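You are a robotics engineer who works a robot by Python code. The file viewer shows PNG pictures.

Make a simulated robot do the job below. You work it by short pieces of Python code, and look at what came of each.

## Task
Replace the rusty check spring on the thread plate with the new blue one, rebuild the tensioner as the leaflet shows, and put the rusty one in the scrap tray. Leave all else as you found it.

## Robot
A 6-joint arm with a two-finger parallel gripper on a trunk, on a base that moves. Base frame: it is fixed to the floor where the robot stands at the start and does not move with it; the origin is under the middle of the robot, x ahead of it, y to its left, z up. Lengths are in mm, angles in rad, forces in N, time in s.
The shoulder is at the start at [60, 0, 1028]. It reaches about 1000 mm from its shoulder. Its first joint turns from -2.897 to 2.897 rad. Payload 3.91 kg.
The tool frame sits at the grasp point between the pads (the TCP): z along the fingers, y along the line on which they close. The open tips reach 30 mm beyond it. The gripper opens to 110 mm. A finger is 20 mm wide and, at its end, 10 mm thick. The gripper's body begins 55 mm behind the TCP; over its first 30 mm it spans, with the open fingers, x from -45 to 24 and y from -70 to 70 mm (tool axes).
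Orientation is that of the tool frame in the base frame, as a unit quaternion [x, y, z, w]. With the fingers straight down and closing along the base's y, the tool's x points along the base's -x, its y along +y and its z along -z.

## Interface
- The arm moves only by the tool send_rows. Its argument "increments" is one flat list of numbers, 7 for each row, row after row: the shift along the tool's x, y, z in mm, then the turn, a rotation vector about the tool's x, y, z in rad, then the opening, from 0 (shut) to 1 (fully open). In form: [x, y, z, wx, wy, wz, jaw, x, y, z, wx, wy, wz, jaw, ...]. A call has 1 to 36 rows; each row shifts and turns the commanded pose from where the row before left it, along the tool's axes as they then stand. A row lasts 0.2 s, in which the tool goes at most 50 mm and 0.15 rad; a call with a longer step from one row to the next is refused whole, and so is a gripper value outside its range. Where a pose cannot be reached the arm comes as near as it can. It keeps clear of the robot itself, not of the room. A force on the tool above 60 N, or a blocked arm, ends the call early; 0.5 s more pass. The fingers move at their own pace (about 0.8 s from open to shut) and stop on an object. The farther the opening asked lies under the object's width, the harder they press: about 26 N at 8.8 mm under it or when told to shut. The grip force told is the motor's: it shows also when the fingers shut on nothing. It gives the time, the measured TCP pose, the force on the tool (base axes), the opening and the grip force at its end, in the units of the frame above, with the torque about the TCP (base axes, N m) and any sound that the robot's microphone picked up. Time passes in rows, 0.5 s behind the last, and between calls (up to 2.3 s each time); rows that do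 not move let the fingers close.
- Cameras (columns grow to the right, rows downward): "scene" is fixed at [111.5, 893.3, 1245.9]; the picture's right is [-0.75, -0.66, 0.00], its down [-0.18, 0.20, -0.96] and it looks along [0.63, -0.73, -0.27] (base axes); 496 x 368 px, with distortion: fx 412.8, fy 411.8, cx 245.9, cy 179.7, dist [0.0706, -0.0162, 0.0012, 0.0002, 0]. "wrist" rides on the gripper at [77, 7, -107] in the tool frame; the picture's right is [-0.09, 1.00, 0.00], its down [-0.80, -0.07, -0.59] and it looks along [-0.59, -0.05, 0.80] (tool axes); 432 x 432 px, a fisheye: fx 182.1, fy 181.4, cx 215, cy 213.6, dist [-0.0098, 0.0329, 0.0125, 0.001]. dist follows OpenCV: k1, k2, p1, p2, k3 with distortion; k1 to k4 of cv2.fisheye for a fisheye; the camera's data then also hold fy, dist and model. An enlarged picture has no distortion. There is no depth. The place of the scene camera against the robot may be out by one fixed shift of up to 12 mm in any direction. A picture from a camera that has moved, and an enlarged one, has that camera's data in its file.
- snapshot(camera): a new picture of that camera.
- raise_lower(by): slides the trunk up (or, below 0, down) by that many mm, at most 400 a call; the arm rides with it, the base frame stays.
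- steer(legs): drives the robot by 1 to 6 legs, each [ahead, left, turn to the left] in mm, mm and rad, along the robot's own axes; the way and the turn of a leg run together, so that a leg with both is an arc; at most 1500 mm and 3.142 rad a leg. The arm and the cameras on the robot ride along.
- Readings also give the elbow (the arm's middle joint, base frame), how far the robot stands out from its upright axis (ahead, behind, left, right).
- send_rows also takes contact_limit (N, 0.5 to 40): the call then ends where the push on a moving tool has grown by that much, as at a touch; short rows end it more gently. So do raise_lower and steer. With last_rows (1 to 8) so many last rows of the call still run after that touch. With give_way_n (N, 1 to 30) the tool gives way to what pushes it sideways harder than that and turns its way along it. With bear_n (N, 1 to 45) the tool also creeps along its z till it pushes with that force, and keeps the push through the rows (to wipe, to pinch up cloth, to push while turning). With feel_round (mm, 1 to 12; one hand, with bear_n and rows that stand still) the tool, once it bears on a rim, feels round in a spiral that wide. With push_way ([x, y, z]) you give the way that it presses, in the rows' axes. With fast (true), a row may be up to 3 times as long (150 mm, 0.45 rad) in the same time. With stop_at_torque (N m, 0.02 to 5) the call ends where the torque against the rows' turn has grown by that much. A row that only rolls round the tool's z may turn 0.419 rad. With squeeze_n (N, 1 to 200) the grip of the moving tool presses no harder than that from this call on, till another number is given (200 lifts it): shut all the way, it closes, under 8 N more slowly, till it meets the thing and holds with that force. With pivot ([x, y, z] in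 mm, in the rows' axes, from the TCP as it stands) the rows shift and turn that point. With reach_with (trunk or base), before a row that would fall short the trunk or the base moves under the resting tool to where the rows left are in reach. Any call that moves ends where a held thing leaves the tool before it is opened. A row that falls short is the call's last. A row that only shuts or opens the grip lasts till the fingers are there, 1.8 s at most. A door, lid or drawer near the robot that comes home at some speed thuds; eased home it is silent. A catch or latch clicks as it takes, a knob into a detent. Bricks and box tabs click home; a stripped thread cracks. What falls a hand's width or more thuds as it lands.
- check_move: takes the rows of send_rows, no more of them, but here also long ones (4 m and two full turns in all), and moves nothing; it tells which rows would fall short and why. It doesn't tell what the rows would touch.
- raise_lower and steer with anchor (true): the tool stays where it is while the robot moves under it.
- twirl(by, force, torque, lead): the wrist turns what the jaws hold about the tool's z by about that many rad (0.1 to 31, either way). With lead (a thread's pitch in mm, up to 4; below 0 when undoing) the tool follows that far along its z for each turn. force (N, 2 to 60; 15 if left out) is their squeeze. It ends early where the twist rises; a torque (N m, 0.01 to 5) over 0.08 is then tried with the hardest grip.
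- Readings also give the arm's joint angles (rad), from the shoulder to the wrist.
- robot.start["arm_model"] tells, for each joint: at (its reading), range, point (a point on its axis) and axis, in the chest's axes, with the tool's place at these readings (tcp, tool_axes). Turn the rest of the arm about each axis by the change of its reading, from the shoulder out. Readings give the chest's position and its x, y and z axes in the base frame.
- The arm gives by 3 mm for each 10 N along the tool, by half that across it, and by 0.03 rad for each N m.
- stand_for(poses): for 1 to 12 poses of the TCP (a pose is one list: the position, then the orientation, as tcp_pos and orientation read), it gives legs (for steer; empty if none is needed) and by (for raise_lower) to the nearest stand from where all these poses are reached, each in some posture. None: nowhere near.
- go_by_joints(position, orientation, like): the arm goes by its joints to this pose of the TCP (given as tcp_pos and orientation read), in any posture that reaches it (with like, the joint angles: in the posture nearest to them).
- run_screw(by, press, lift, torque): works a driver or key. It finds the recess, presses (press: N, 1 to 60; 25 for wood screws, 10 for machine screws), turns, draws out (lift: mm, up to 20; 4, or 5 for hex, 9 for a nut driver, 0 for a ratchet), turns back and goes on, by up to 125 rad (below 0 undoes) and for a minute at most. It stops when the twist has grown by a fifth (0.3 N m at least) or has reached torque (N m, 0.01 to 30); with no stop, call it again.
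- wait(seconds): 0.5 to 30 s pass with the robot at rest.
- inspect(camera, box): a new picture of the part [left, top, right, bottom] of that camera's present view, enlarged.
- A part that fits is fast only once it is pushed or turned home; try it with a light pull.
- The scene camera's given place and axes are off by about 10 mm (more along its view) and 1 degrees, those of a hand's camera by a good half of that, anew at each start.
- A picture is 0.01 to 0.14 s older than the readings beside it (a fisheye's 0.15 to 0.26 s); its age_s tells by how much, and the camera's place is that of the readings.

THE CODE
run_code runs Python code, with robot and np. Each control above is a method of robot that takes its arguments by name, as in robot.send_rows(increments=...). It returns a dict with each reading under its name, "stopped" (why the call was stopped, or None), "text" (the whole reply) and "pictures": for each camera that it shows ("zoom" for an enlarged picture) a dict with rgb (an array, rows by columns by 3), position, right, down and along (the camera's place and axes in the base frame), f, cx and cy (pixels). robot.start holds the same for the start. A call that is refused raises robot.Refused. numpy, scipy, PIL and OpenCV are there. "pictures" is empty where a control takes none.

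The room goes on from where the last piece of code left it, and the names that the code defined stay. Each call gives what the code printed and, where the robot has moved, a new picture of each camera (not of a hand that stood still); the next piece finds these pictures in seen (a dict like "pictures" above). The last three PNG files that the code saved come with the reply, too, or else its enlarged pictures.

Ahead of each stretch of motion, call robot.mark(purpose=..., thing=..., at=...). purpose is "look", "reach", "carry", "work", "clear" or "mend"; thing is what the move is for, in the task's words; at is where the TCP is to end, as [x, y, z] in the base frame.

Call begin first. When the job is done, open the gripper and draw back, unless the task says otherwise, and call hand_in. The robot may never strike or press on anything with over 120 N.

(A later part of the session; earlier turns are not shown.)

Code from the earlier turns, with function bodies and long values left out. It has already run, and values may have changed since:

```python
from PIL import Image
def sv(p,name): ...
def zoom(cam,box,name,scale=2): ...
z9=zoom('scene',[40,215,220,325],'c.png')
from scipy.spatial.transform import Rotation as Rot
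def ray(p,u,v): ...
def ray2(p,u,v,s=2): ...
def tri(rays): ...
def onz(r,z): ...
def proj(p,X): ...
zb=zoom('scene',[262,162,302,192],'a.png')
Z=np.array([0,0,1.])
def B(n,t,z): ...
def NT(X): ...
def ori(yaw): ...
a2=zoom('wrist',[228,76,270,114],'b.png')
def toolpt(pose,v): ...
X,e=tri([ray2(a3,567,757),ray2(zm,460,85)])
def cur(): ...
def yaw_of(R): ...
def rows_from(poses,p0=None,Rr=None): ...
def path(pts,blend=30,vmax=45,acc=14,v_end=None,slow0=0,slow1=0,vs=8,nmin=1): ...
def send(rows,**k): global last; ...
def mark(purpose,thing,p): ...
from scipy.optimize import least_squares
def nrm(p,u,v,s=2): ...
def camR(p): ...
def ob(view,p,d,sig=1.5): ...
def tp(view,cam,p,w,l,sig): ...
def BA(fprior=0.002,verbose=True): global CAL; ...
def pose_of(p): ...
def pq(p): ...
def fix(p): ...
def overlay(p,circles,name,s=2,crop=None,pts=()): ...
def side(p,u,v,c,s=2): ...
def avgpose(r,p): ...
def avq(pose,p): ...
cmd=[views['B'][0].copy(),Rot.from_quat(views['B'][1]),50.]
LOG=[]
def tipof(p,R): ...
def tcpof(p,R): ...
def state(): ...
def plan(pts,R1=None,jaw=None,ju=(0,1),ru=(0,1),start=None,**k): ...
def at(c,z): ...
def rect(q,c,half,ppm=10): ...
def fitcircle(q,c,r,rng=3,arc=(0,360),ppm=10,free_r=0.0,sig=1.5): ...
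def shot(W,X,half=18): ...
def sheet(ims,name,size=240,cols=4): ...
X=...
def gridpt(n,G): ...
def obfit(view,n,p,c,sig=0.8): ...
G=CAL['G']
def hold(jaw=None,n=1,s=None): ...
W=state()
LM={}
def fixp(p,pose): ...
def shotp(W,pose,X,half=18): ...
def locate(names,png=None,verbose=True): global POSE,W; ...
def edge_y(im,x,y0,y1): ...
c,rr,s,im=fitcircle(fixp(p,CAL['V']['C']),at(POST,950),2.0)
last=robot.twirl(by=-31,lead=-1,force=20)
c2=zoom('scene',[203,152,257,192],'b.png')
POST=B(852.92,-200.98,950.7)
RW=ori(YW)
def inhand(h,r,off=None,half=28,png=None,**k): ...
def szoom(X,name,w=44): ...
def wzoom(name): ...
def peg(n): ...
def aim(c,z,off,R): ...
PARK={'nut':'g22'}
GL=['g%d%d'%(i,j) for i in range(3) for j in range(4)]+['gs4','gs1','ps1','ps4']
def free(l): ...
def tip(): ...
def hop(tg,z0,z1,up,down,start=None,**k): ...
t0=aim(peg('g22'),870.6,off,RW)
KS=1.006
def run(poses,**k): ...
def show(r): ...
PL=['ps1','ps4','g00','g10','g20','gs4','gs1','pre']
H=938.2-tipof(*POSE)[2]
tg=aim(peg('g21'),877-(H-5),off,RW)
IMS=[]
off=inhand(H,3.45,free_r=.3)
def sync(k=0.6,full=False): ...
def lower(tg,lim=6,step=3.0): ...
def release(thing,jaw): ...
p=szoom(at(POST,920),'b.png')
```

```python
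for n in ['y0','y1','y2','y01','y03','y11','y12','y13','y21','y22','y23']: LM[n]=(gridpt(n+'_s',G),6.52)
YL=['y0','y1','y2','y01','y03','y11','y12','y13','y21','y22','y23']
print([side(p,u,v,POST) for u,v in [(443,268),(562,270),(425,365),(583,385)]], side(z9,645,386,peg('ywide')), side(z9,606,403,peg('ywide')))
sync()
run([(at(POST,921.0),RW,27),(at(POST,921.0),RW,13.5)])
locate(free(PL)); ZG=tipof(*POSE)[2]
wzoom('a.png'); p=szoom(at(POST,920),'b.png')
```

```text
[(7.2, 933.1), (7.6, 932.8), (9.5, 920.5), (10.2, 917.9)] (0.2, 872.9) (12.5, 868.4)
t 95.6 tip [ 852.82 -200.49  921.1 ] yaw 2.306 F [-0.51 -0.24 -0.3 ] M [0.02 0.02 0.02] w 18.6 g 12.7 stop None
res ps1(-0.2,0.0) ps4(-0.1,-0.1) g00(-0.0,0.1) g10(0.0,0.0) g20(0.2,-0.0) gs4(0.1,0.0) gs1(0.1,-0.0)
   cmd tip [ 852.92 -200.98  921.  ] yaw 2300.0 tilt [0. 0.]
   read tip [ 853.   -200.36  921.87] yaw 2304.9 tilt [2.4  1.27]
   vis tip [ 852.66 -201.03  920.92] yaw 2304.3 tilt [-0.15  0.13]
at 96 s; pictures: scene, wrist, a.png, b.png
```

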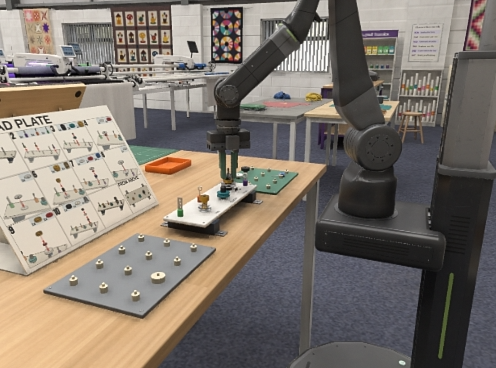

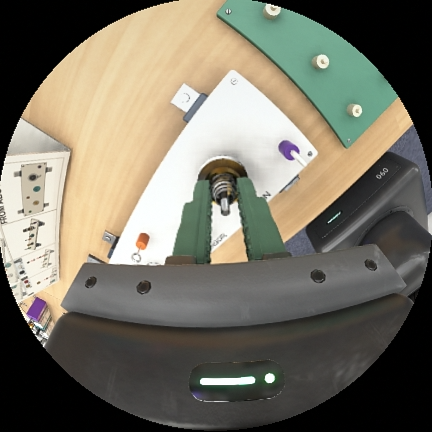

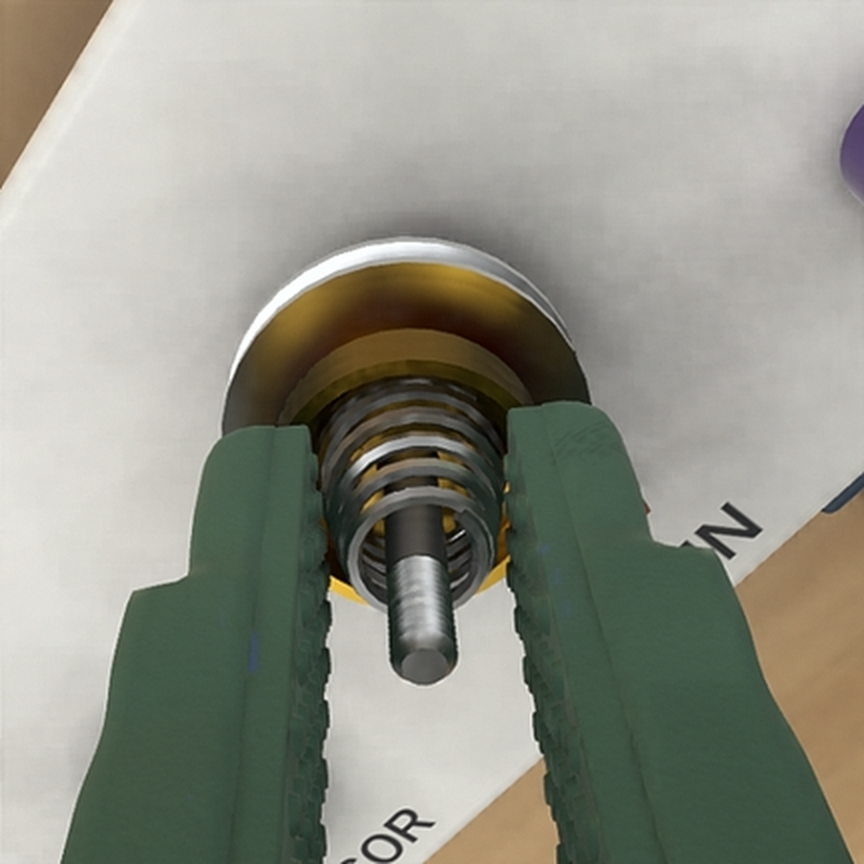

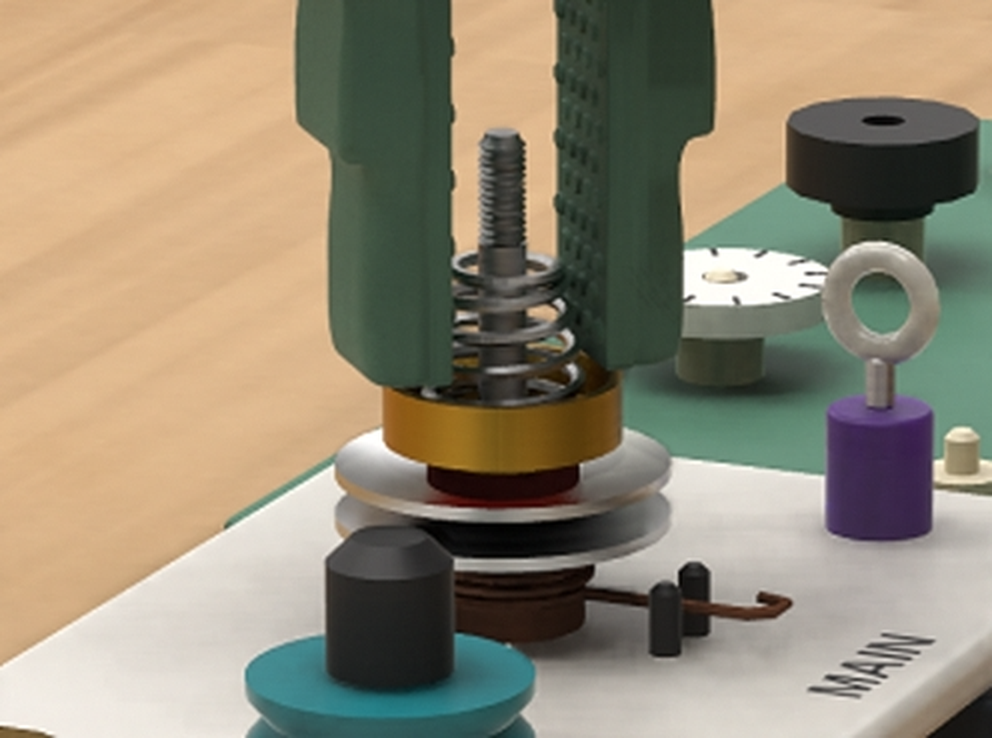

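```python
tg=at(peg('ywide'),887)
mark('carry','tension spring',at(tg,906))
run(hop(tg,964,925,70,90,slow0=36,vs=8))
locate(YL); print(NT(peg('ywide')))
wzoom('a.png'); p=szoom(peg('ywide')+10*Z,'b.png',60)
```

```text
t 100.7 tip [787.3  248.28 888.5 ] yaw 2.304 F [ 0.82 -0.08 -0.3 ] M [0.   0.01 0.  ] w 17.9 g 11.6 stop None
Traceback (most recent call last):
  File "code34", line 4, in <module>
    locate(YL); print(NT(peg('ywide')))
    ~~~~~~^^^^
  File "code23", line 18, in locate
    X,r=LM[n][:2]; p=shotp(W,p0,X); q=fixp(p,p0); uv=proj(q,X)[0]
                     ~~~~~^^^^^^^^
  File "code23", line 13, in shotp
    return robot.inspect(camera='wrist',box=box)['pictures']['zoom']
           ~~~~~~~~~~~~~^^^^^^^^^^^^^^^^^^^^^^^^
Refused: -36 is not a number from 0 to 432
at 101 s; pictures: scene, wrist, 255_zoom.png, 256_zoom.png
```

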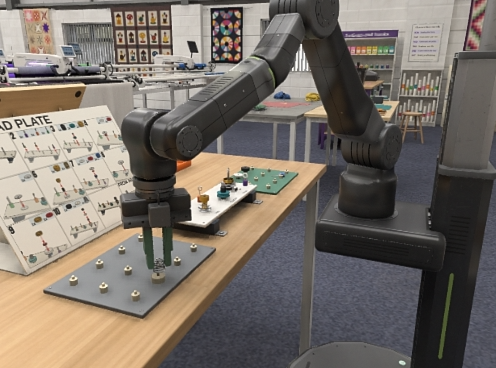

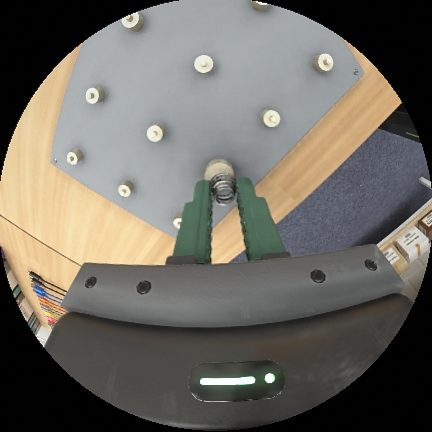

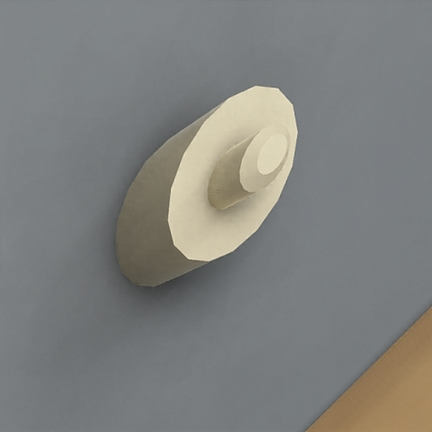

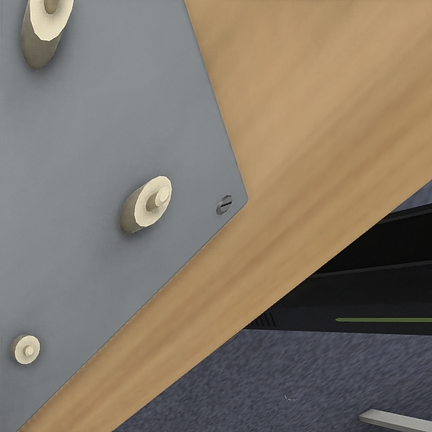

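```python
def locate(names,png=None,verbose=True,rng=3):
    global W,POSE
    W=robot.snapshot(camera='wrist')['pictures']['wrist']; p0=avgpose(last,W); obs=[];ims=[]
    for n in names:
        X,r=LM[n][:2]; q=fixp(W,p0); d=X-q['position']
        if d@q['along']<0.42*np.linalg.norm(d) or proj(q,X)[0][1]>262: continue
        p=shotp(W,p0,X); q=fixp(p,p0); uv=proj(q,X)[0]
        if not (15<uv[0]<417 and 15<uv[1]<417): continue
        c,rr,s,im=fitcircle(q,X,r,rng=rng,arc=LM[n][2] if len(LM[n])>2 else (0,360)); ims.append(im)
        if s>2.6: obs.append((n,X,p0[1].inv().apply(c-p0[0]),s))
    def mk(x):
        R=Rot.from_rotvec(x[3:])*p0[1]; return tcpof(tipof(*p0)+x[:3],R),R
    def res(x):
        a,R=mk(x); o=a+R.apply(CAL['pw']); r=[]
        for n,X,ct,s in obs: r+=list(NT(onz((o,a+R.apply(ct)-o),X[2])-X)[:2]/.12)
        return np.r_[r,x[:3]/1.2,x[3:]/.0015]
    s=least_squares(res,np.zeros(6),x_scale=[1,1,1,.003,.003,.003],loss='soft_l1'); POSE=mk(s.x)
    if verbose:
        x,Q=POSE
        print('  vis tip',NT(tipof(x,Q)),'minus cmd',NT(tipof(x,Q)-tip()),'minus read',NT(tipof(x,Q)-tipof(*p0)),'yaw %.1f'%(1000*yaw_of(Q)),'tilt',NT(Q.apply([0,0,1000]))[:2],'n',len(obs),'maxres %.2f'%(np.abs(s.fun[:-6]).max()*.12))
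    LOG.append((list(cmd),POSE,p0,last['joint angles']))
    if png: sheet(ims,png)
    assert len(obs)>=3
    return POSE
locate(YL,'c.png',rng=5); print(NT(peg('ywide')))
wzoom('a.png'); p=szoom(peg('ywide')+10*Z,'b.png',60)
```

```text
vis tip [784.45 252.61 886.33] minus cmd [-4.15  0.22 -0.67] minus read [-3.    4.1  -2.27] yaw 2305.3 tilt [-1.27 -0.48] n 9 maxres 0.28
[788.6  252.39 872.96]
at 101 s; pictures: c.png, a.png, b.png
```

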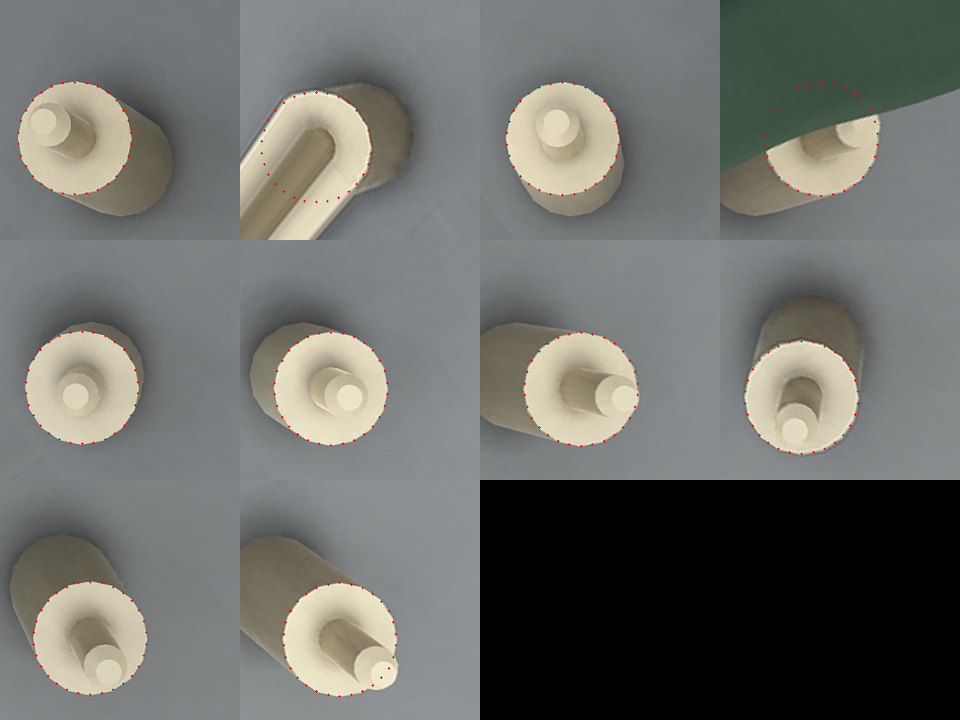

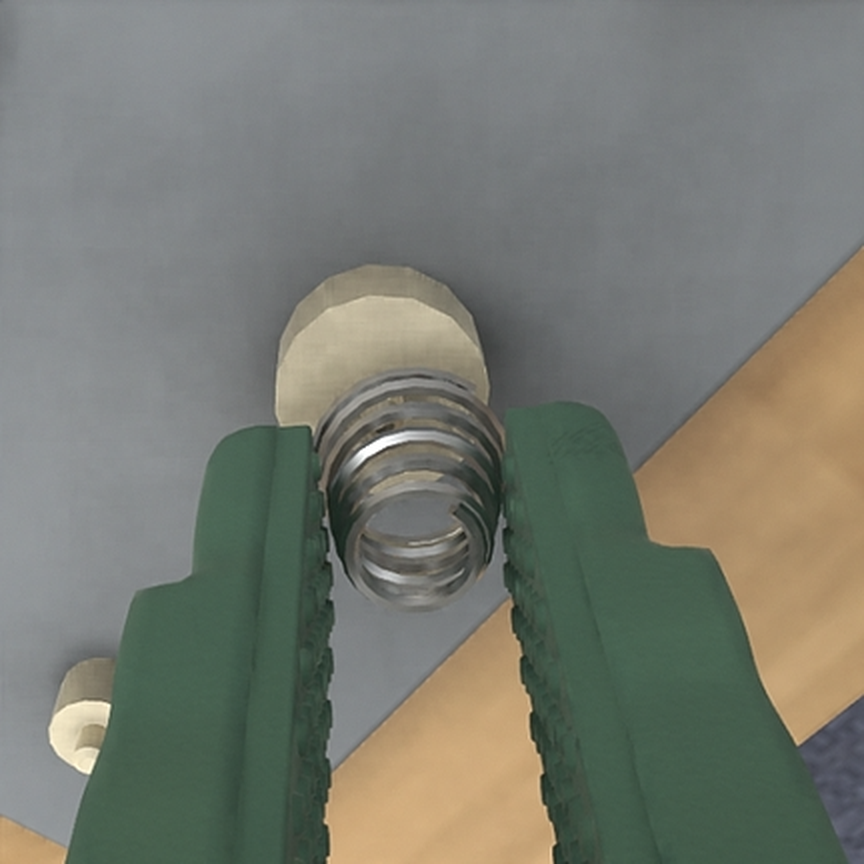

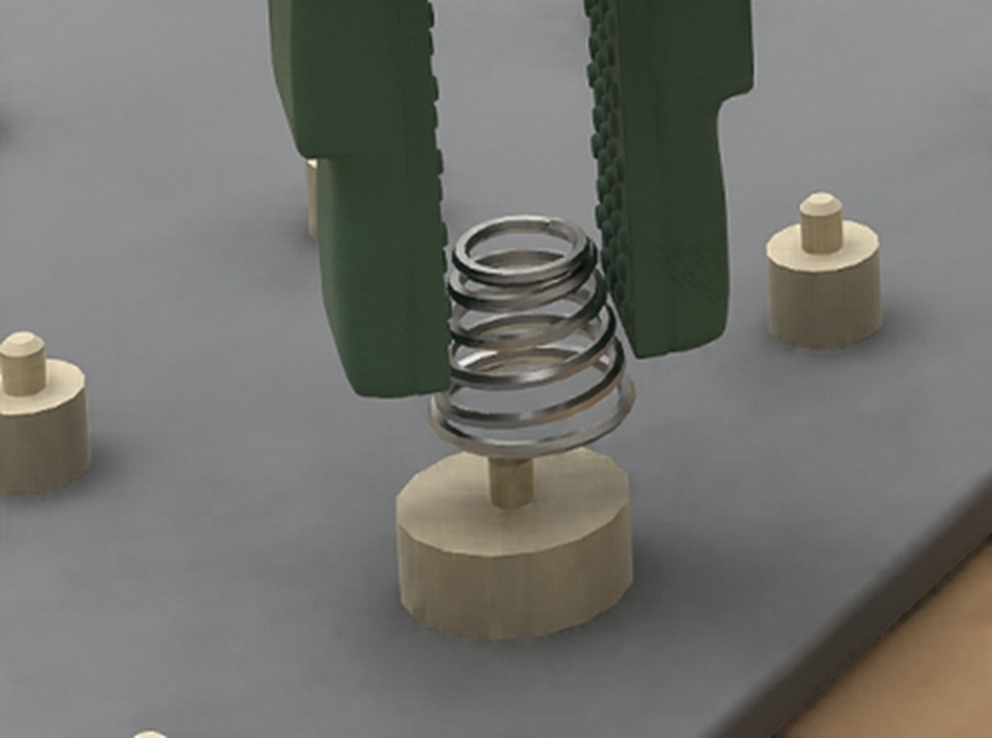

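```python
c=tipof(*POSE); print(side(p,430,412,c),side(p,635,394,c),side(p,454,252,c),side(p,588,241,c))
RW=ori(2.305); cmd[1]=RW
sync(0.85)
lower(at(peg('ywide'),875.0),lim=4)
locate(YL)
p=szoom(peg('ywide')+10*Z,'b.png',60)
```

```text
(11.4, 880.2) (10.3, 880.0) (7.9, 898.8) (6.1, 898.6)
t 102.5 tip [789.64 248.02 876.6 ] yaw 2.304 F [-0.27 -0.75  1.  ] M [ 0.   -0.02 -0.02] w 17.9 g 11.5 stop stopped in row 5: the force on the tool changed by as much as was asked; the commanded pose now lies on the row's line, as far along as the tool got
    ["stopped in row 5: the force on the tool changed by as much as was asked; the commanded pose now lies on the row's line, as far along as the tool got"]
Traceback (most recent call last):
  File "code36", line 4, in <module>
    lower(at(peg('ywide'),875.0),lim=4)
    ~~~~~^^^^^^^^^^^^^^^^^^^^^^^^^^^^^^
  File "code32", line 7, in lower
    if r['stopped']: raise RuntimeError(r['stopped'])
                     ^^^^^^^^^^^^^^^^^^^^^^^^^^^^^^^^
RuntimeError: stopped in row 5: the force on the tool changed by as much as was asked; the commanded pose now lies on the row's line, as far along as the tool got
at 103 s; pictures: scene, wrist
```

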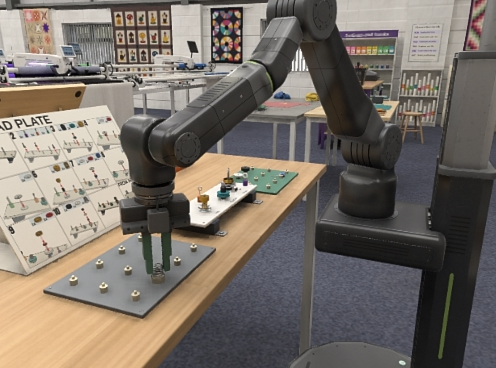

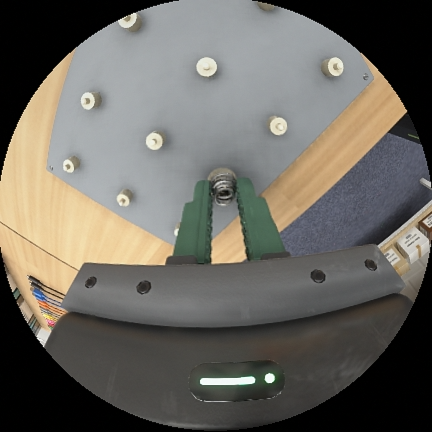

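```python
locate(YL,rng=5)
wzoom('a.png');p=szoom(peg('ywide')+10*Z,'b.png',60)
pz=szoom(at(POST,915),'c.png',40)
```

```text
vis tip [788.86 250.85 875.88] minus cmd [ 0.26 -1.54  0.88] minus read [-1.09  3.08 -0.76] yaw 2305.4 tilt [-1.88 -0.65] n 8 maxres 0.06
at 103 s; pictures: a.png, b.png, c.png
```

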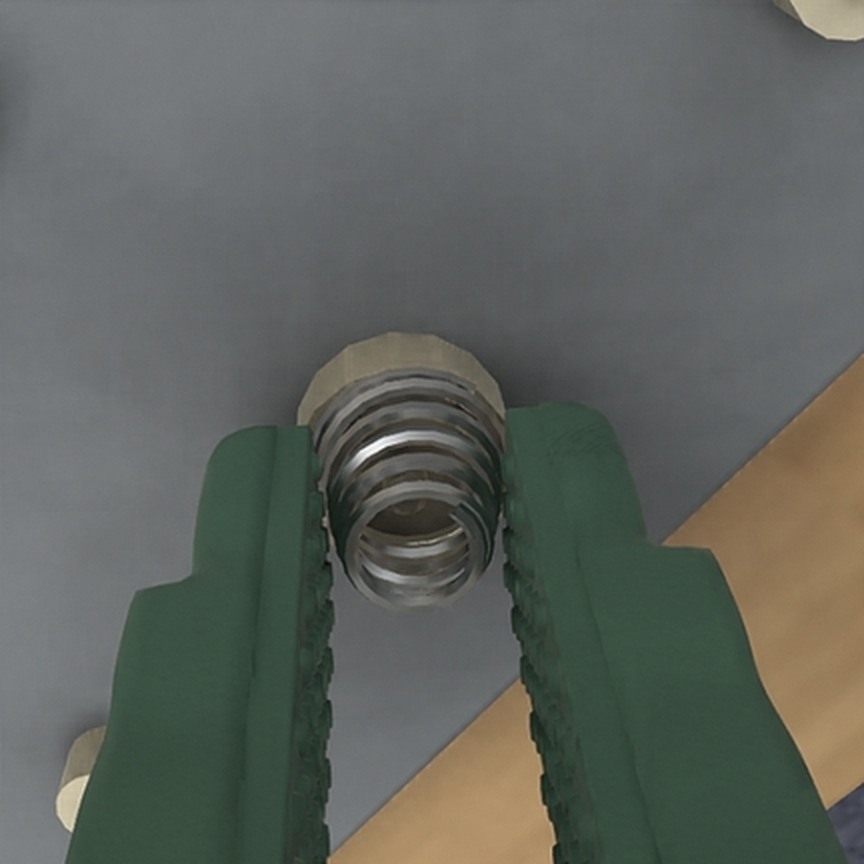

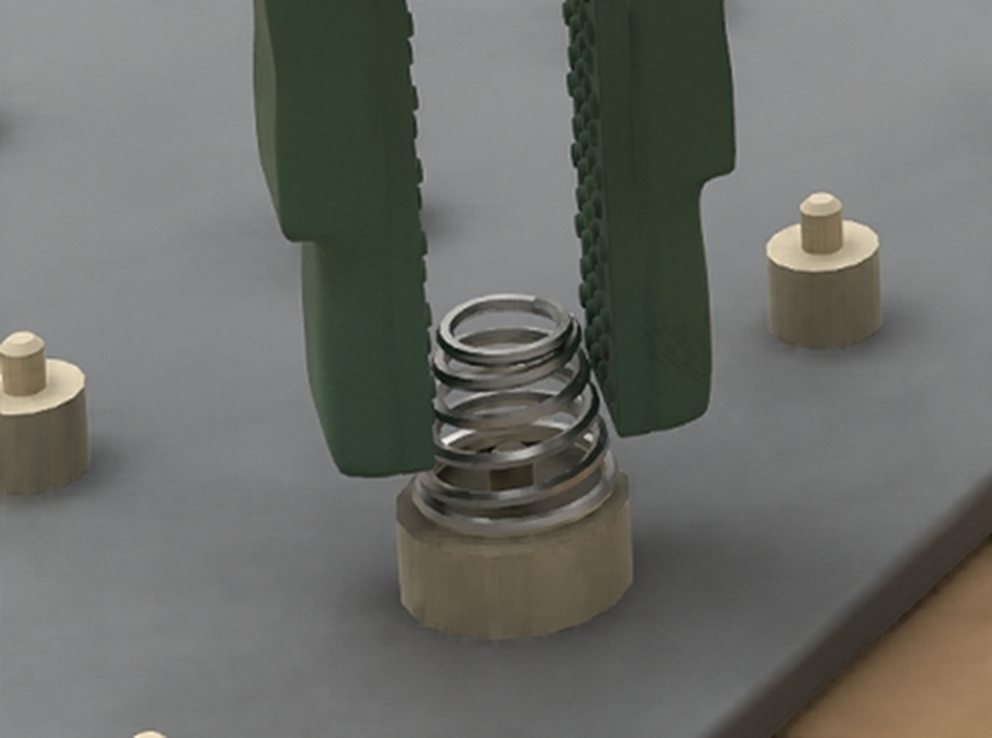

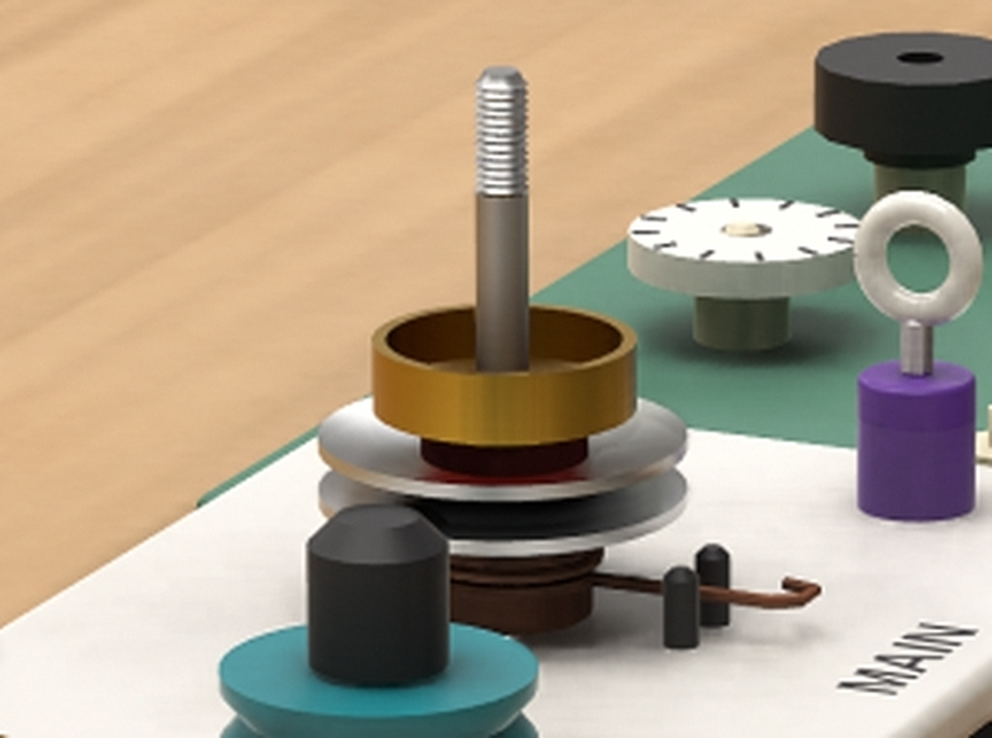

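```python
sync(0.6)
release('tension spring',34)
cmd[0]=cmd[0]+B(1.3,0,0.5)
mark('reach','brass spring cup',at(POST,941.5))
run(hop(at(POST,912.2),935,956,90,45,jaw=42,ju=(.3,.6)))
locate(free(PL))
wzoom('a.png'); p=szoom(at(POST,915),'b.png'); szoom(peg('ywide')+10*Z,'c.png',60);
```

```text
t 103.5 tip [790.34 247.02 877.3 ] yaw 2.304 F [-0.18  0.38 -0.3 ] M [0.04 0.01 0.01] w 34.0 g 0.1 stop None
    ['mean force: [-0.15, -0.04, 0.05]']
t 107.6 tip [ 853.23 -203.11  912.9 ] yaw 2.304 F [ 0.21 -0.29 -0.2 ] M [0.01 0.02 0.05] w 40.8 g 0.1 stop None
  vis tip [ 852.73 -202.6   915.05] minus cmd [-0.19 -1.62  2.85] minus read [-0.29  0.49  1.68] yaw 2302.9 tilt [-0.72 -0.69] n 7 maxres 0.17
at 108 s; pictures: scene, wrist, a.png, b.png, c.png
```

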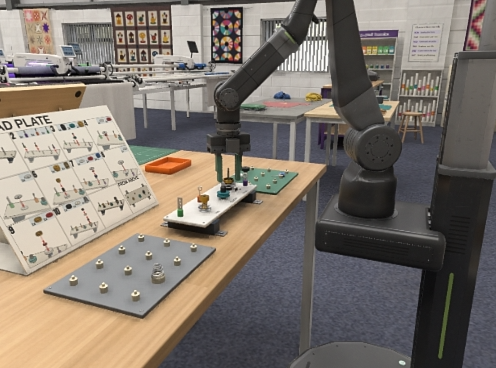

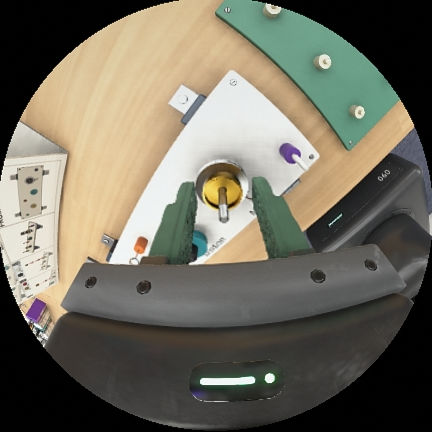

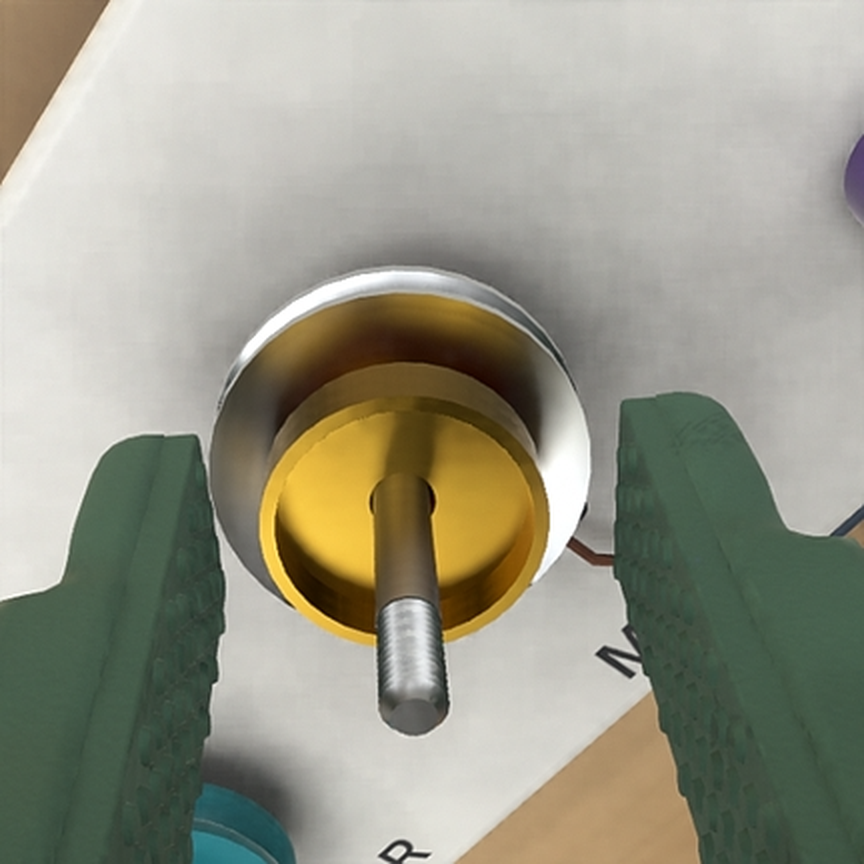

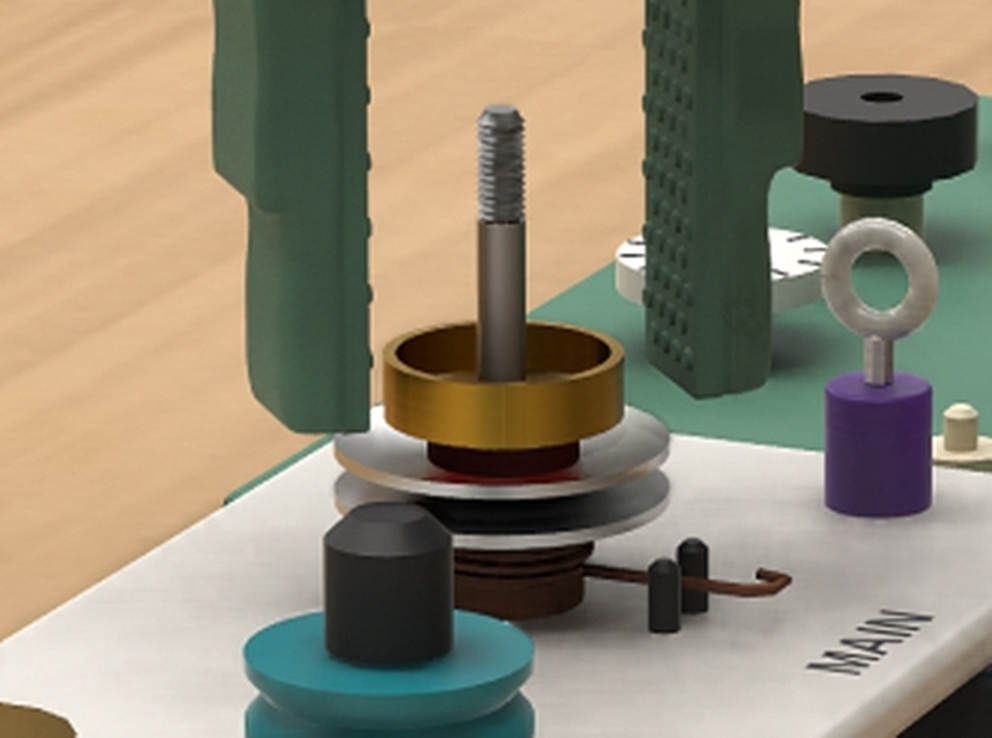

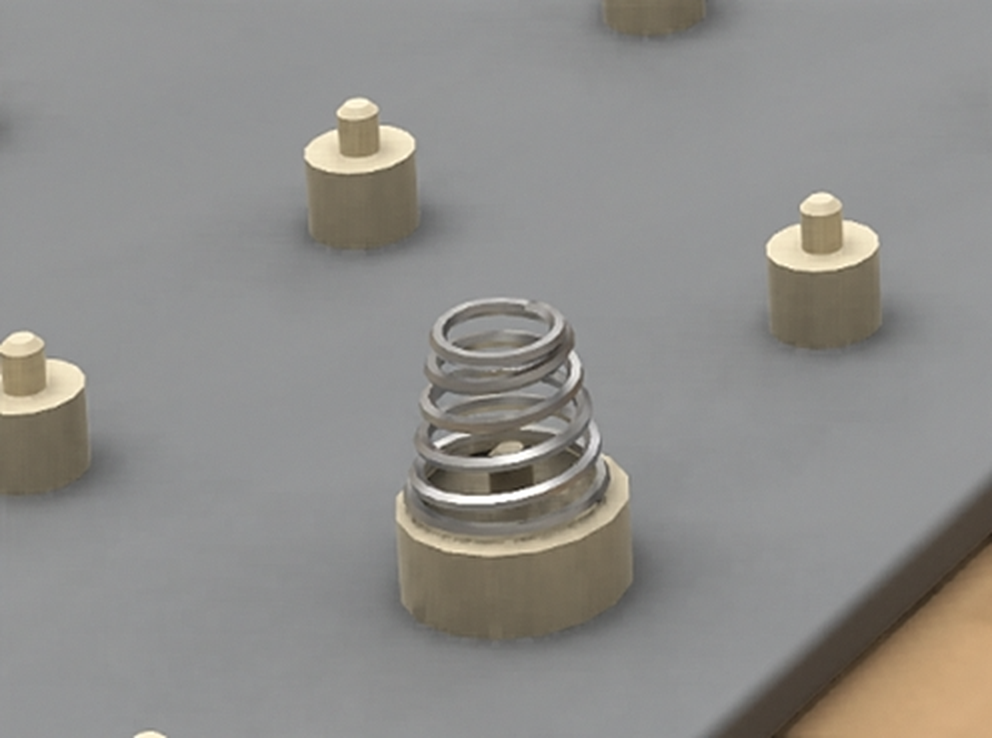

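```python
sync(0.75)
run([(at(POST,911.6),RW,36),(at(POST,911.6),RW,20)])
locate(free(PL)); H=918.9-tipof(*POSE)[2]; IMS=[]; off=inhand(H,15.0,half=36)
tg=aim(peg('g11'),877-(H-8),off,RW)
mark('carry','brass spring cup',at(tg,897-(H-8)))
run(hop(tg,956,890,60,70,slow0=38,vs=8))
PARK['cup']='g11'
locate(free(GL)); off=inhand(H,15,half=36); off=inhand(H-6,3.5,free_r=.3); print('peg',NT(peg('g11')))
wzoom('a.png'); p=szoom(peg('g11')+5*Z,'b.png'); pz=szoom(at(POST,905),'c.png',30)
```

```text
t 108.3 tip [ 852.59 -201.88  910.  ] yaw 2.304 F [ 0.75 -0.59  0.1 ] M [-0.02 -0.   -0.01] w 30.0 g 25.9 stop None
  vis tip [ 852.88 -201.3   910.02] minus cmd [-0.04 -0.32 -1.58] minus read [ 0.11  0.49 -0.55] yaw 2303.3 tilt [-1.75 -2.31] n 6 maxres 0.20
inhand [-0.36  0.02 -8.88] r 15.07 s 3.9 world [ 852.64 -201.03  918.9 ]
t 112.7 tip [ 846.7  -410.21  875.8 ] yaw 2.304 F [-0.73 -0.27 -0.4 ] M [0.   0.04 0.01] w 29.6 g 24.5 stop None
  vis tip [ 846.54 -411.15  874.43] minus cmd [-0.38  0.72 -1.69] minus read [-1.01 -0.94 -1.25] yaw 2304.2 tilt [ 1.27 -1.02] n 7 maxres 0.17
inhand [-0.31 -0.07 -8.88] r 15.06 s 3.9 world [ 846.37 -410.87  883.31]
inhand [-0.23 -0.11 -2.88] r 3.56 s 5.3 world [ 846.46 -410.9   877.31]
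peg [ 846.67 -411.61  872.96]
at 113 s; pictures: scene, wrist, a.png, b.png, c.png
```

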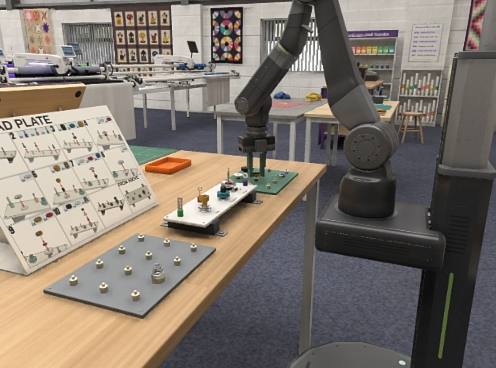

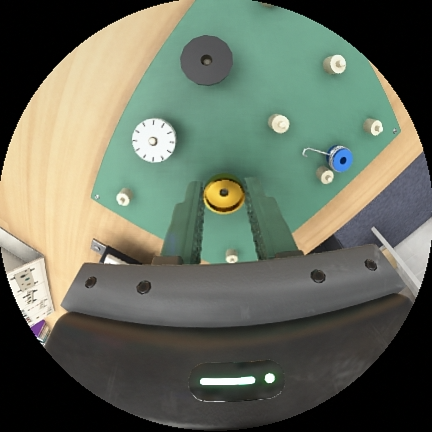

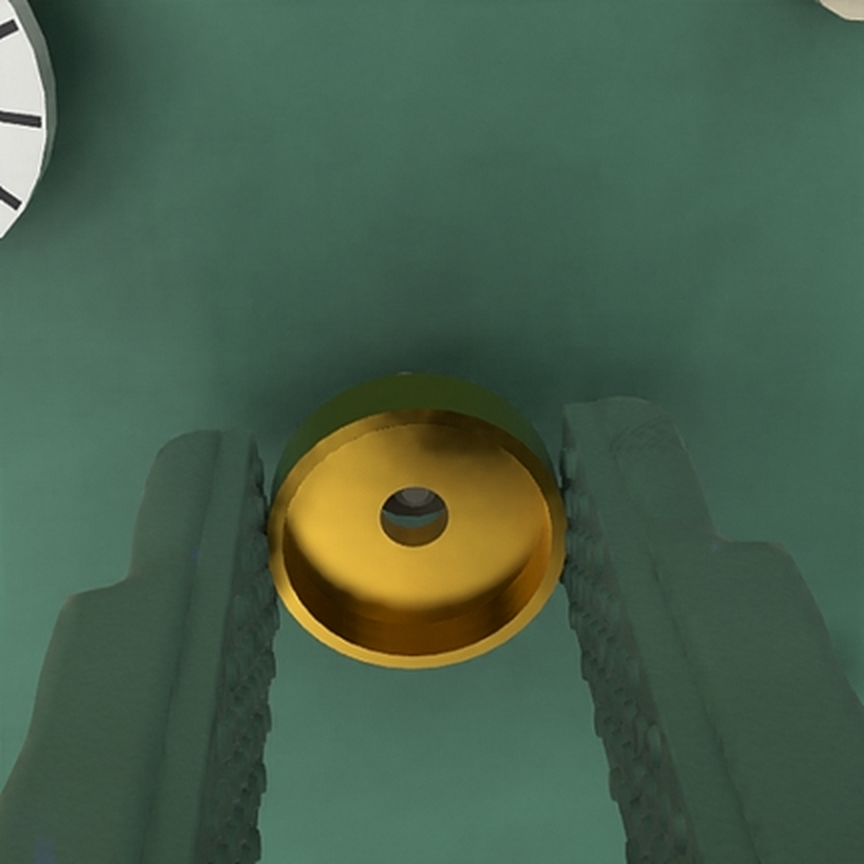

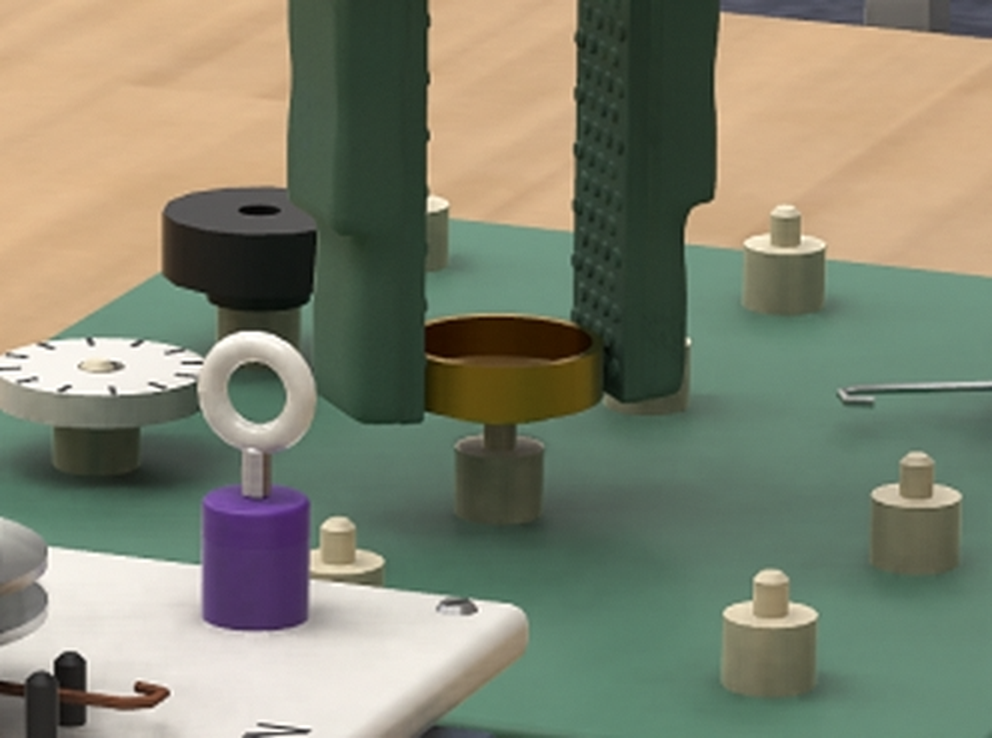

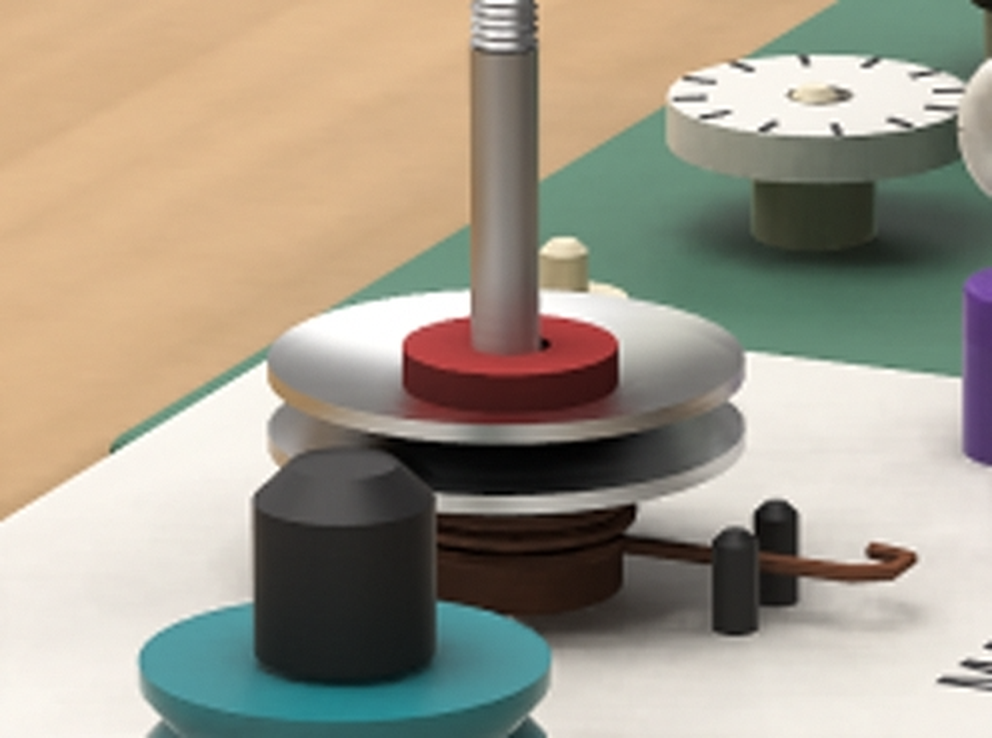

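```python
for n,(u,v) in dict(feltTL=(403,344),feltTR=(619,344),feltBL=(403,385),d1TL=(267,364),d1TR=(746,364),d1BL=(268,379),d2TL=(268,428),d2BL=(268,445),d2TR=(746,428),coilR=(637,512),sprB=(623,588),pintop=(736,529),pinbot=(736,626)).items(): print(n,side(pz,u,v,POST if 'pin' not in n else CAL['L']['pin2']))
sync(0.5)
lower(aim(peg('g11'),866.9-(H-8),off,RW))
locate(free(GL)); inhand(H-6,3.55)
wzoom('a.png'); p=szoom(peg('g11')+5*Z,'b.png')
BL=B(783,-495,869); pb=shotp(W,POSE,BL+B(10,8,0),42); qb=fixp(pb,POSE)
c,rr,s,im=fitcircle(qb,BL,10,free_r=.5); print('blue',NT(c),rr,s)
c2,rr,s,im=fitcircle(fixp(a2,CAL['V']['A']),BL,10,free_r=.5); print('blueA',NT(c2),rr,s)
X,e=tri([(qb['position'],(c-qb['position'])/np.linalg.norm(c-qb['position'])),ray(fixp(a2,CAL['V']['A']),*proj(fixp(a2,CAL['V']['A']),c2)[0]),ray2(fix(zb),492,275)]); print(NT(X),e); BL=X
Image.fromarray(rect(qb,at(BL,864),42)).save('c.png')
```

```text
feltTL (8.9, 909.2)
feltTR (10.2, 909.2)
feltBL (8.9, 905.4)
d1TL (20.9, 907.5)
d1TR (21.4, 907.4)
d1BL (20.8, 906.1)
d2TL (20.8, 901.6)
d2BL (20.8, 900.1)
d2TR (21.4, 901.5)
coilR (11.8, 893.6)
sprB (10.5, 886.6)
pintop (0.3, 896.4)
pinbot (0.3, 887.5)
t 114.3 tip [ 846.6  -410.49  869.9 ] yaw 2.304 F [ 0.19 -0.07  1.5 ] M [-0.03 -0.01 -0.01] w 29.6 g 25.1 stop stopped in row 4: the force on the tool changed by as much as was asked; the commanded pose now lies on the row's line, as far along as the tool got
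    ["stopped in row 4: the force on the tool changed by as much as was asked; the commanded pose now lies on the row's line, as far along as the tool got"]
Traceback (most recent call last):
  File "code40", line 3, in <module>
    lower(aim(peg('g11'),866.9-(H-8),off,RW))
    ~~~~~^^^^^^^^^^^^^^^^^^^^^^^^^^^^^^^^^^^^
  File "code32", line 7, in lower
    if r['stopped']: raise RuntimeError(r['stopped'])
                     ^^^^^^^^^^^^^^^^^^^^^^^^^^^^^^^^
RuntimeError: stopped in row 4: the force on the tool changed by as much as was asked; the commanded pose now lies on the row's line, as far along as the tool got
at 114 s; pictures: scene, wrist
```

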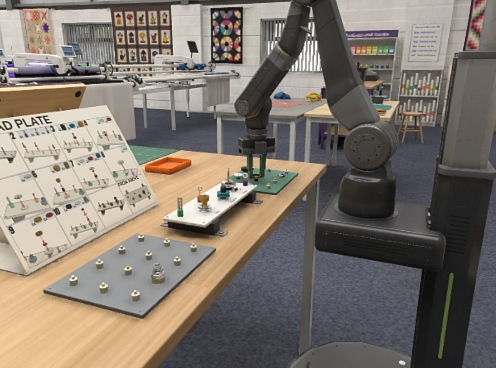

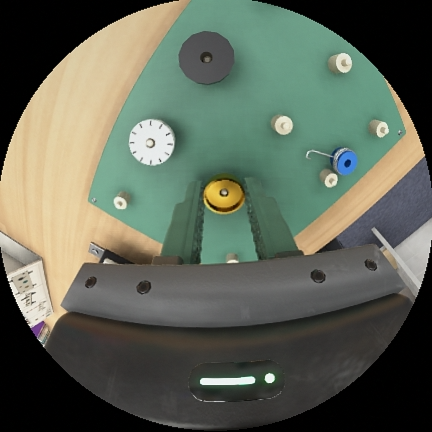

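```python
locate(free(GL)); inhand(H-6,3.55)
wzoom('a.png'); p=szoom(peg('g11')+5*Z,'b.png')
BL=B(783,-495,869); pb=shotp(W,POSE,BL+B(10,8,0),42); qb=fixp(pb,POSE)
c,rr,s,im=fitcircle(qb,BL,10,free_r=.5); print('blue',NT(c),rr,s)
c2,rr,s,im=fitcircle(fixp(a2,CAL['V']['A']),BL,10,free_r=.5); print('blueA',NT(c2),rr,s)
X,e=tri([(qb['position'],(c-qb['position'])/np.linalg.norm(c-qb['position'])),ray(fixp(a2,CAL['V']['A']),*proj(fixp(a2,CAL['V']['A']),c2)[0]),ray2(fix(zb),492,275)]); print(NT(X),e); BL=X
Image.fromarray(rect(qb,at(BL,864),42)).save('c.png')
```

```text
vis tip [ 846.59 -410.93  868.14] minus cmd [-0.15  0.93  2.12] minus read [-0.18 -0.21 -1.74] yaw 2304.4 tilt [ 0.48 -0.23] n 6 maxres 0.15
inhand [-0.26 -0.09 -2.88] r 3.57 s 5.4 world [ 846.48 -410.68  871.02]
blue [ 784.42 -495.27  869.  ] 10.208412375905134 3.5396587490528417
blueA [ 784.87 -494.94  869.  ] 10.436321288998574 5.523384985531207
[ 784.56 -495.15  869.26] [np.float64(0.08390423633049635), np.float64(0.35725284429420456), np.float64(0.3912281041024531)]
at 114 s; pictures: a.png, b.png, c.png
```

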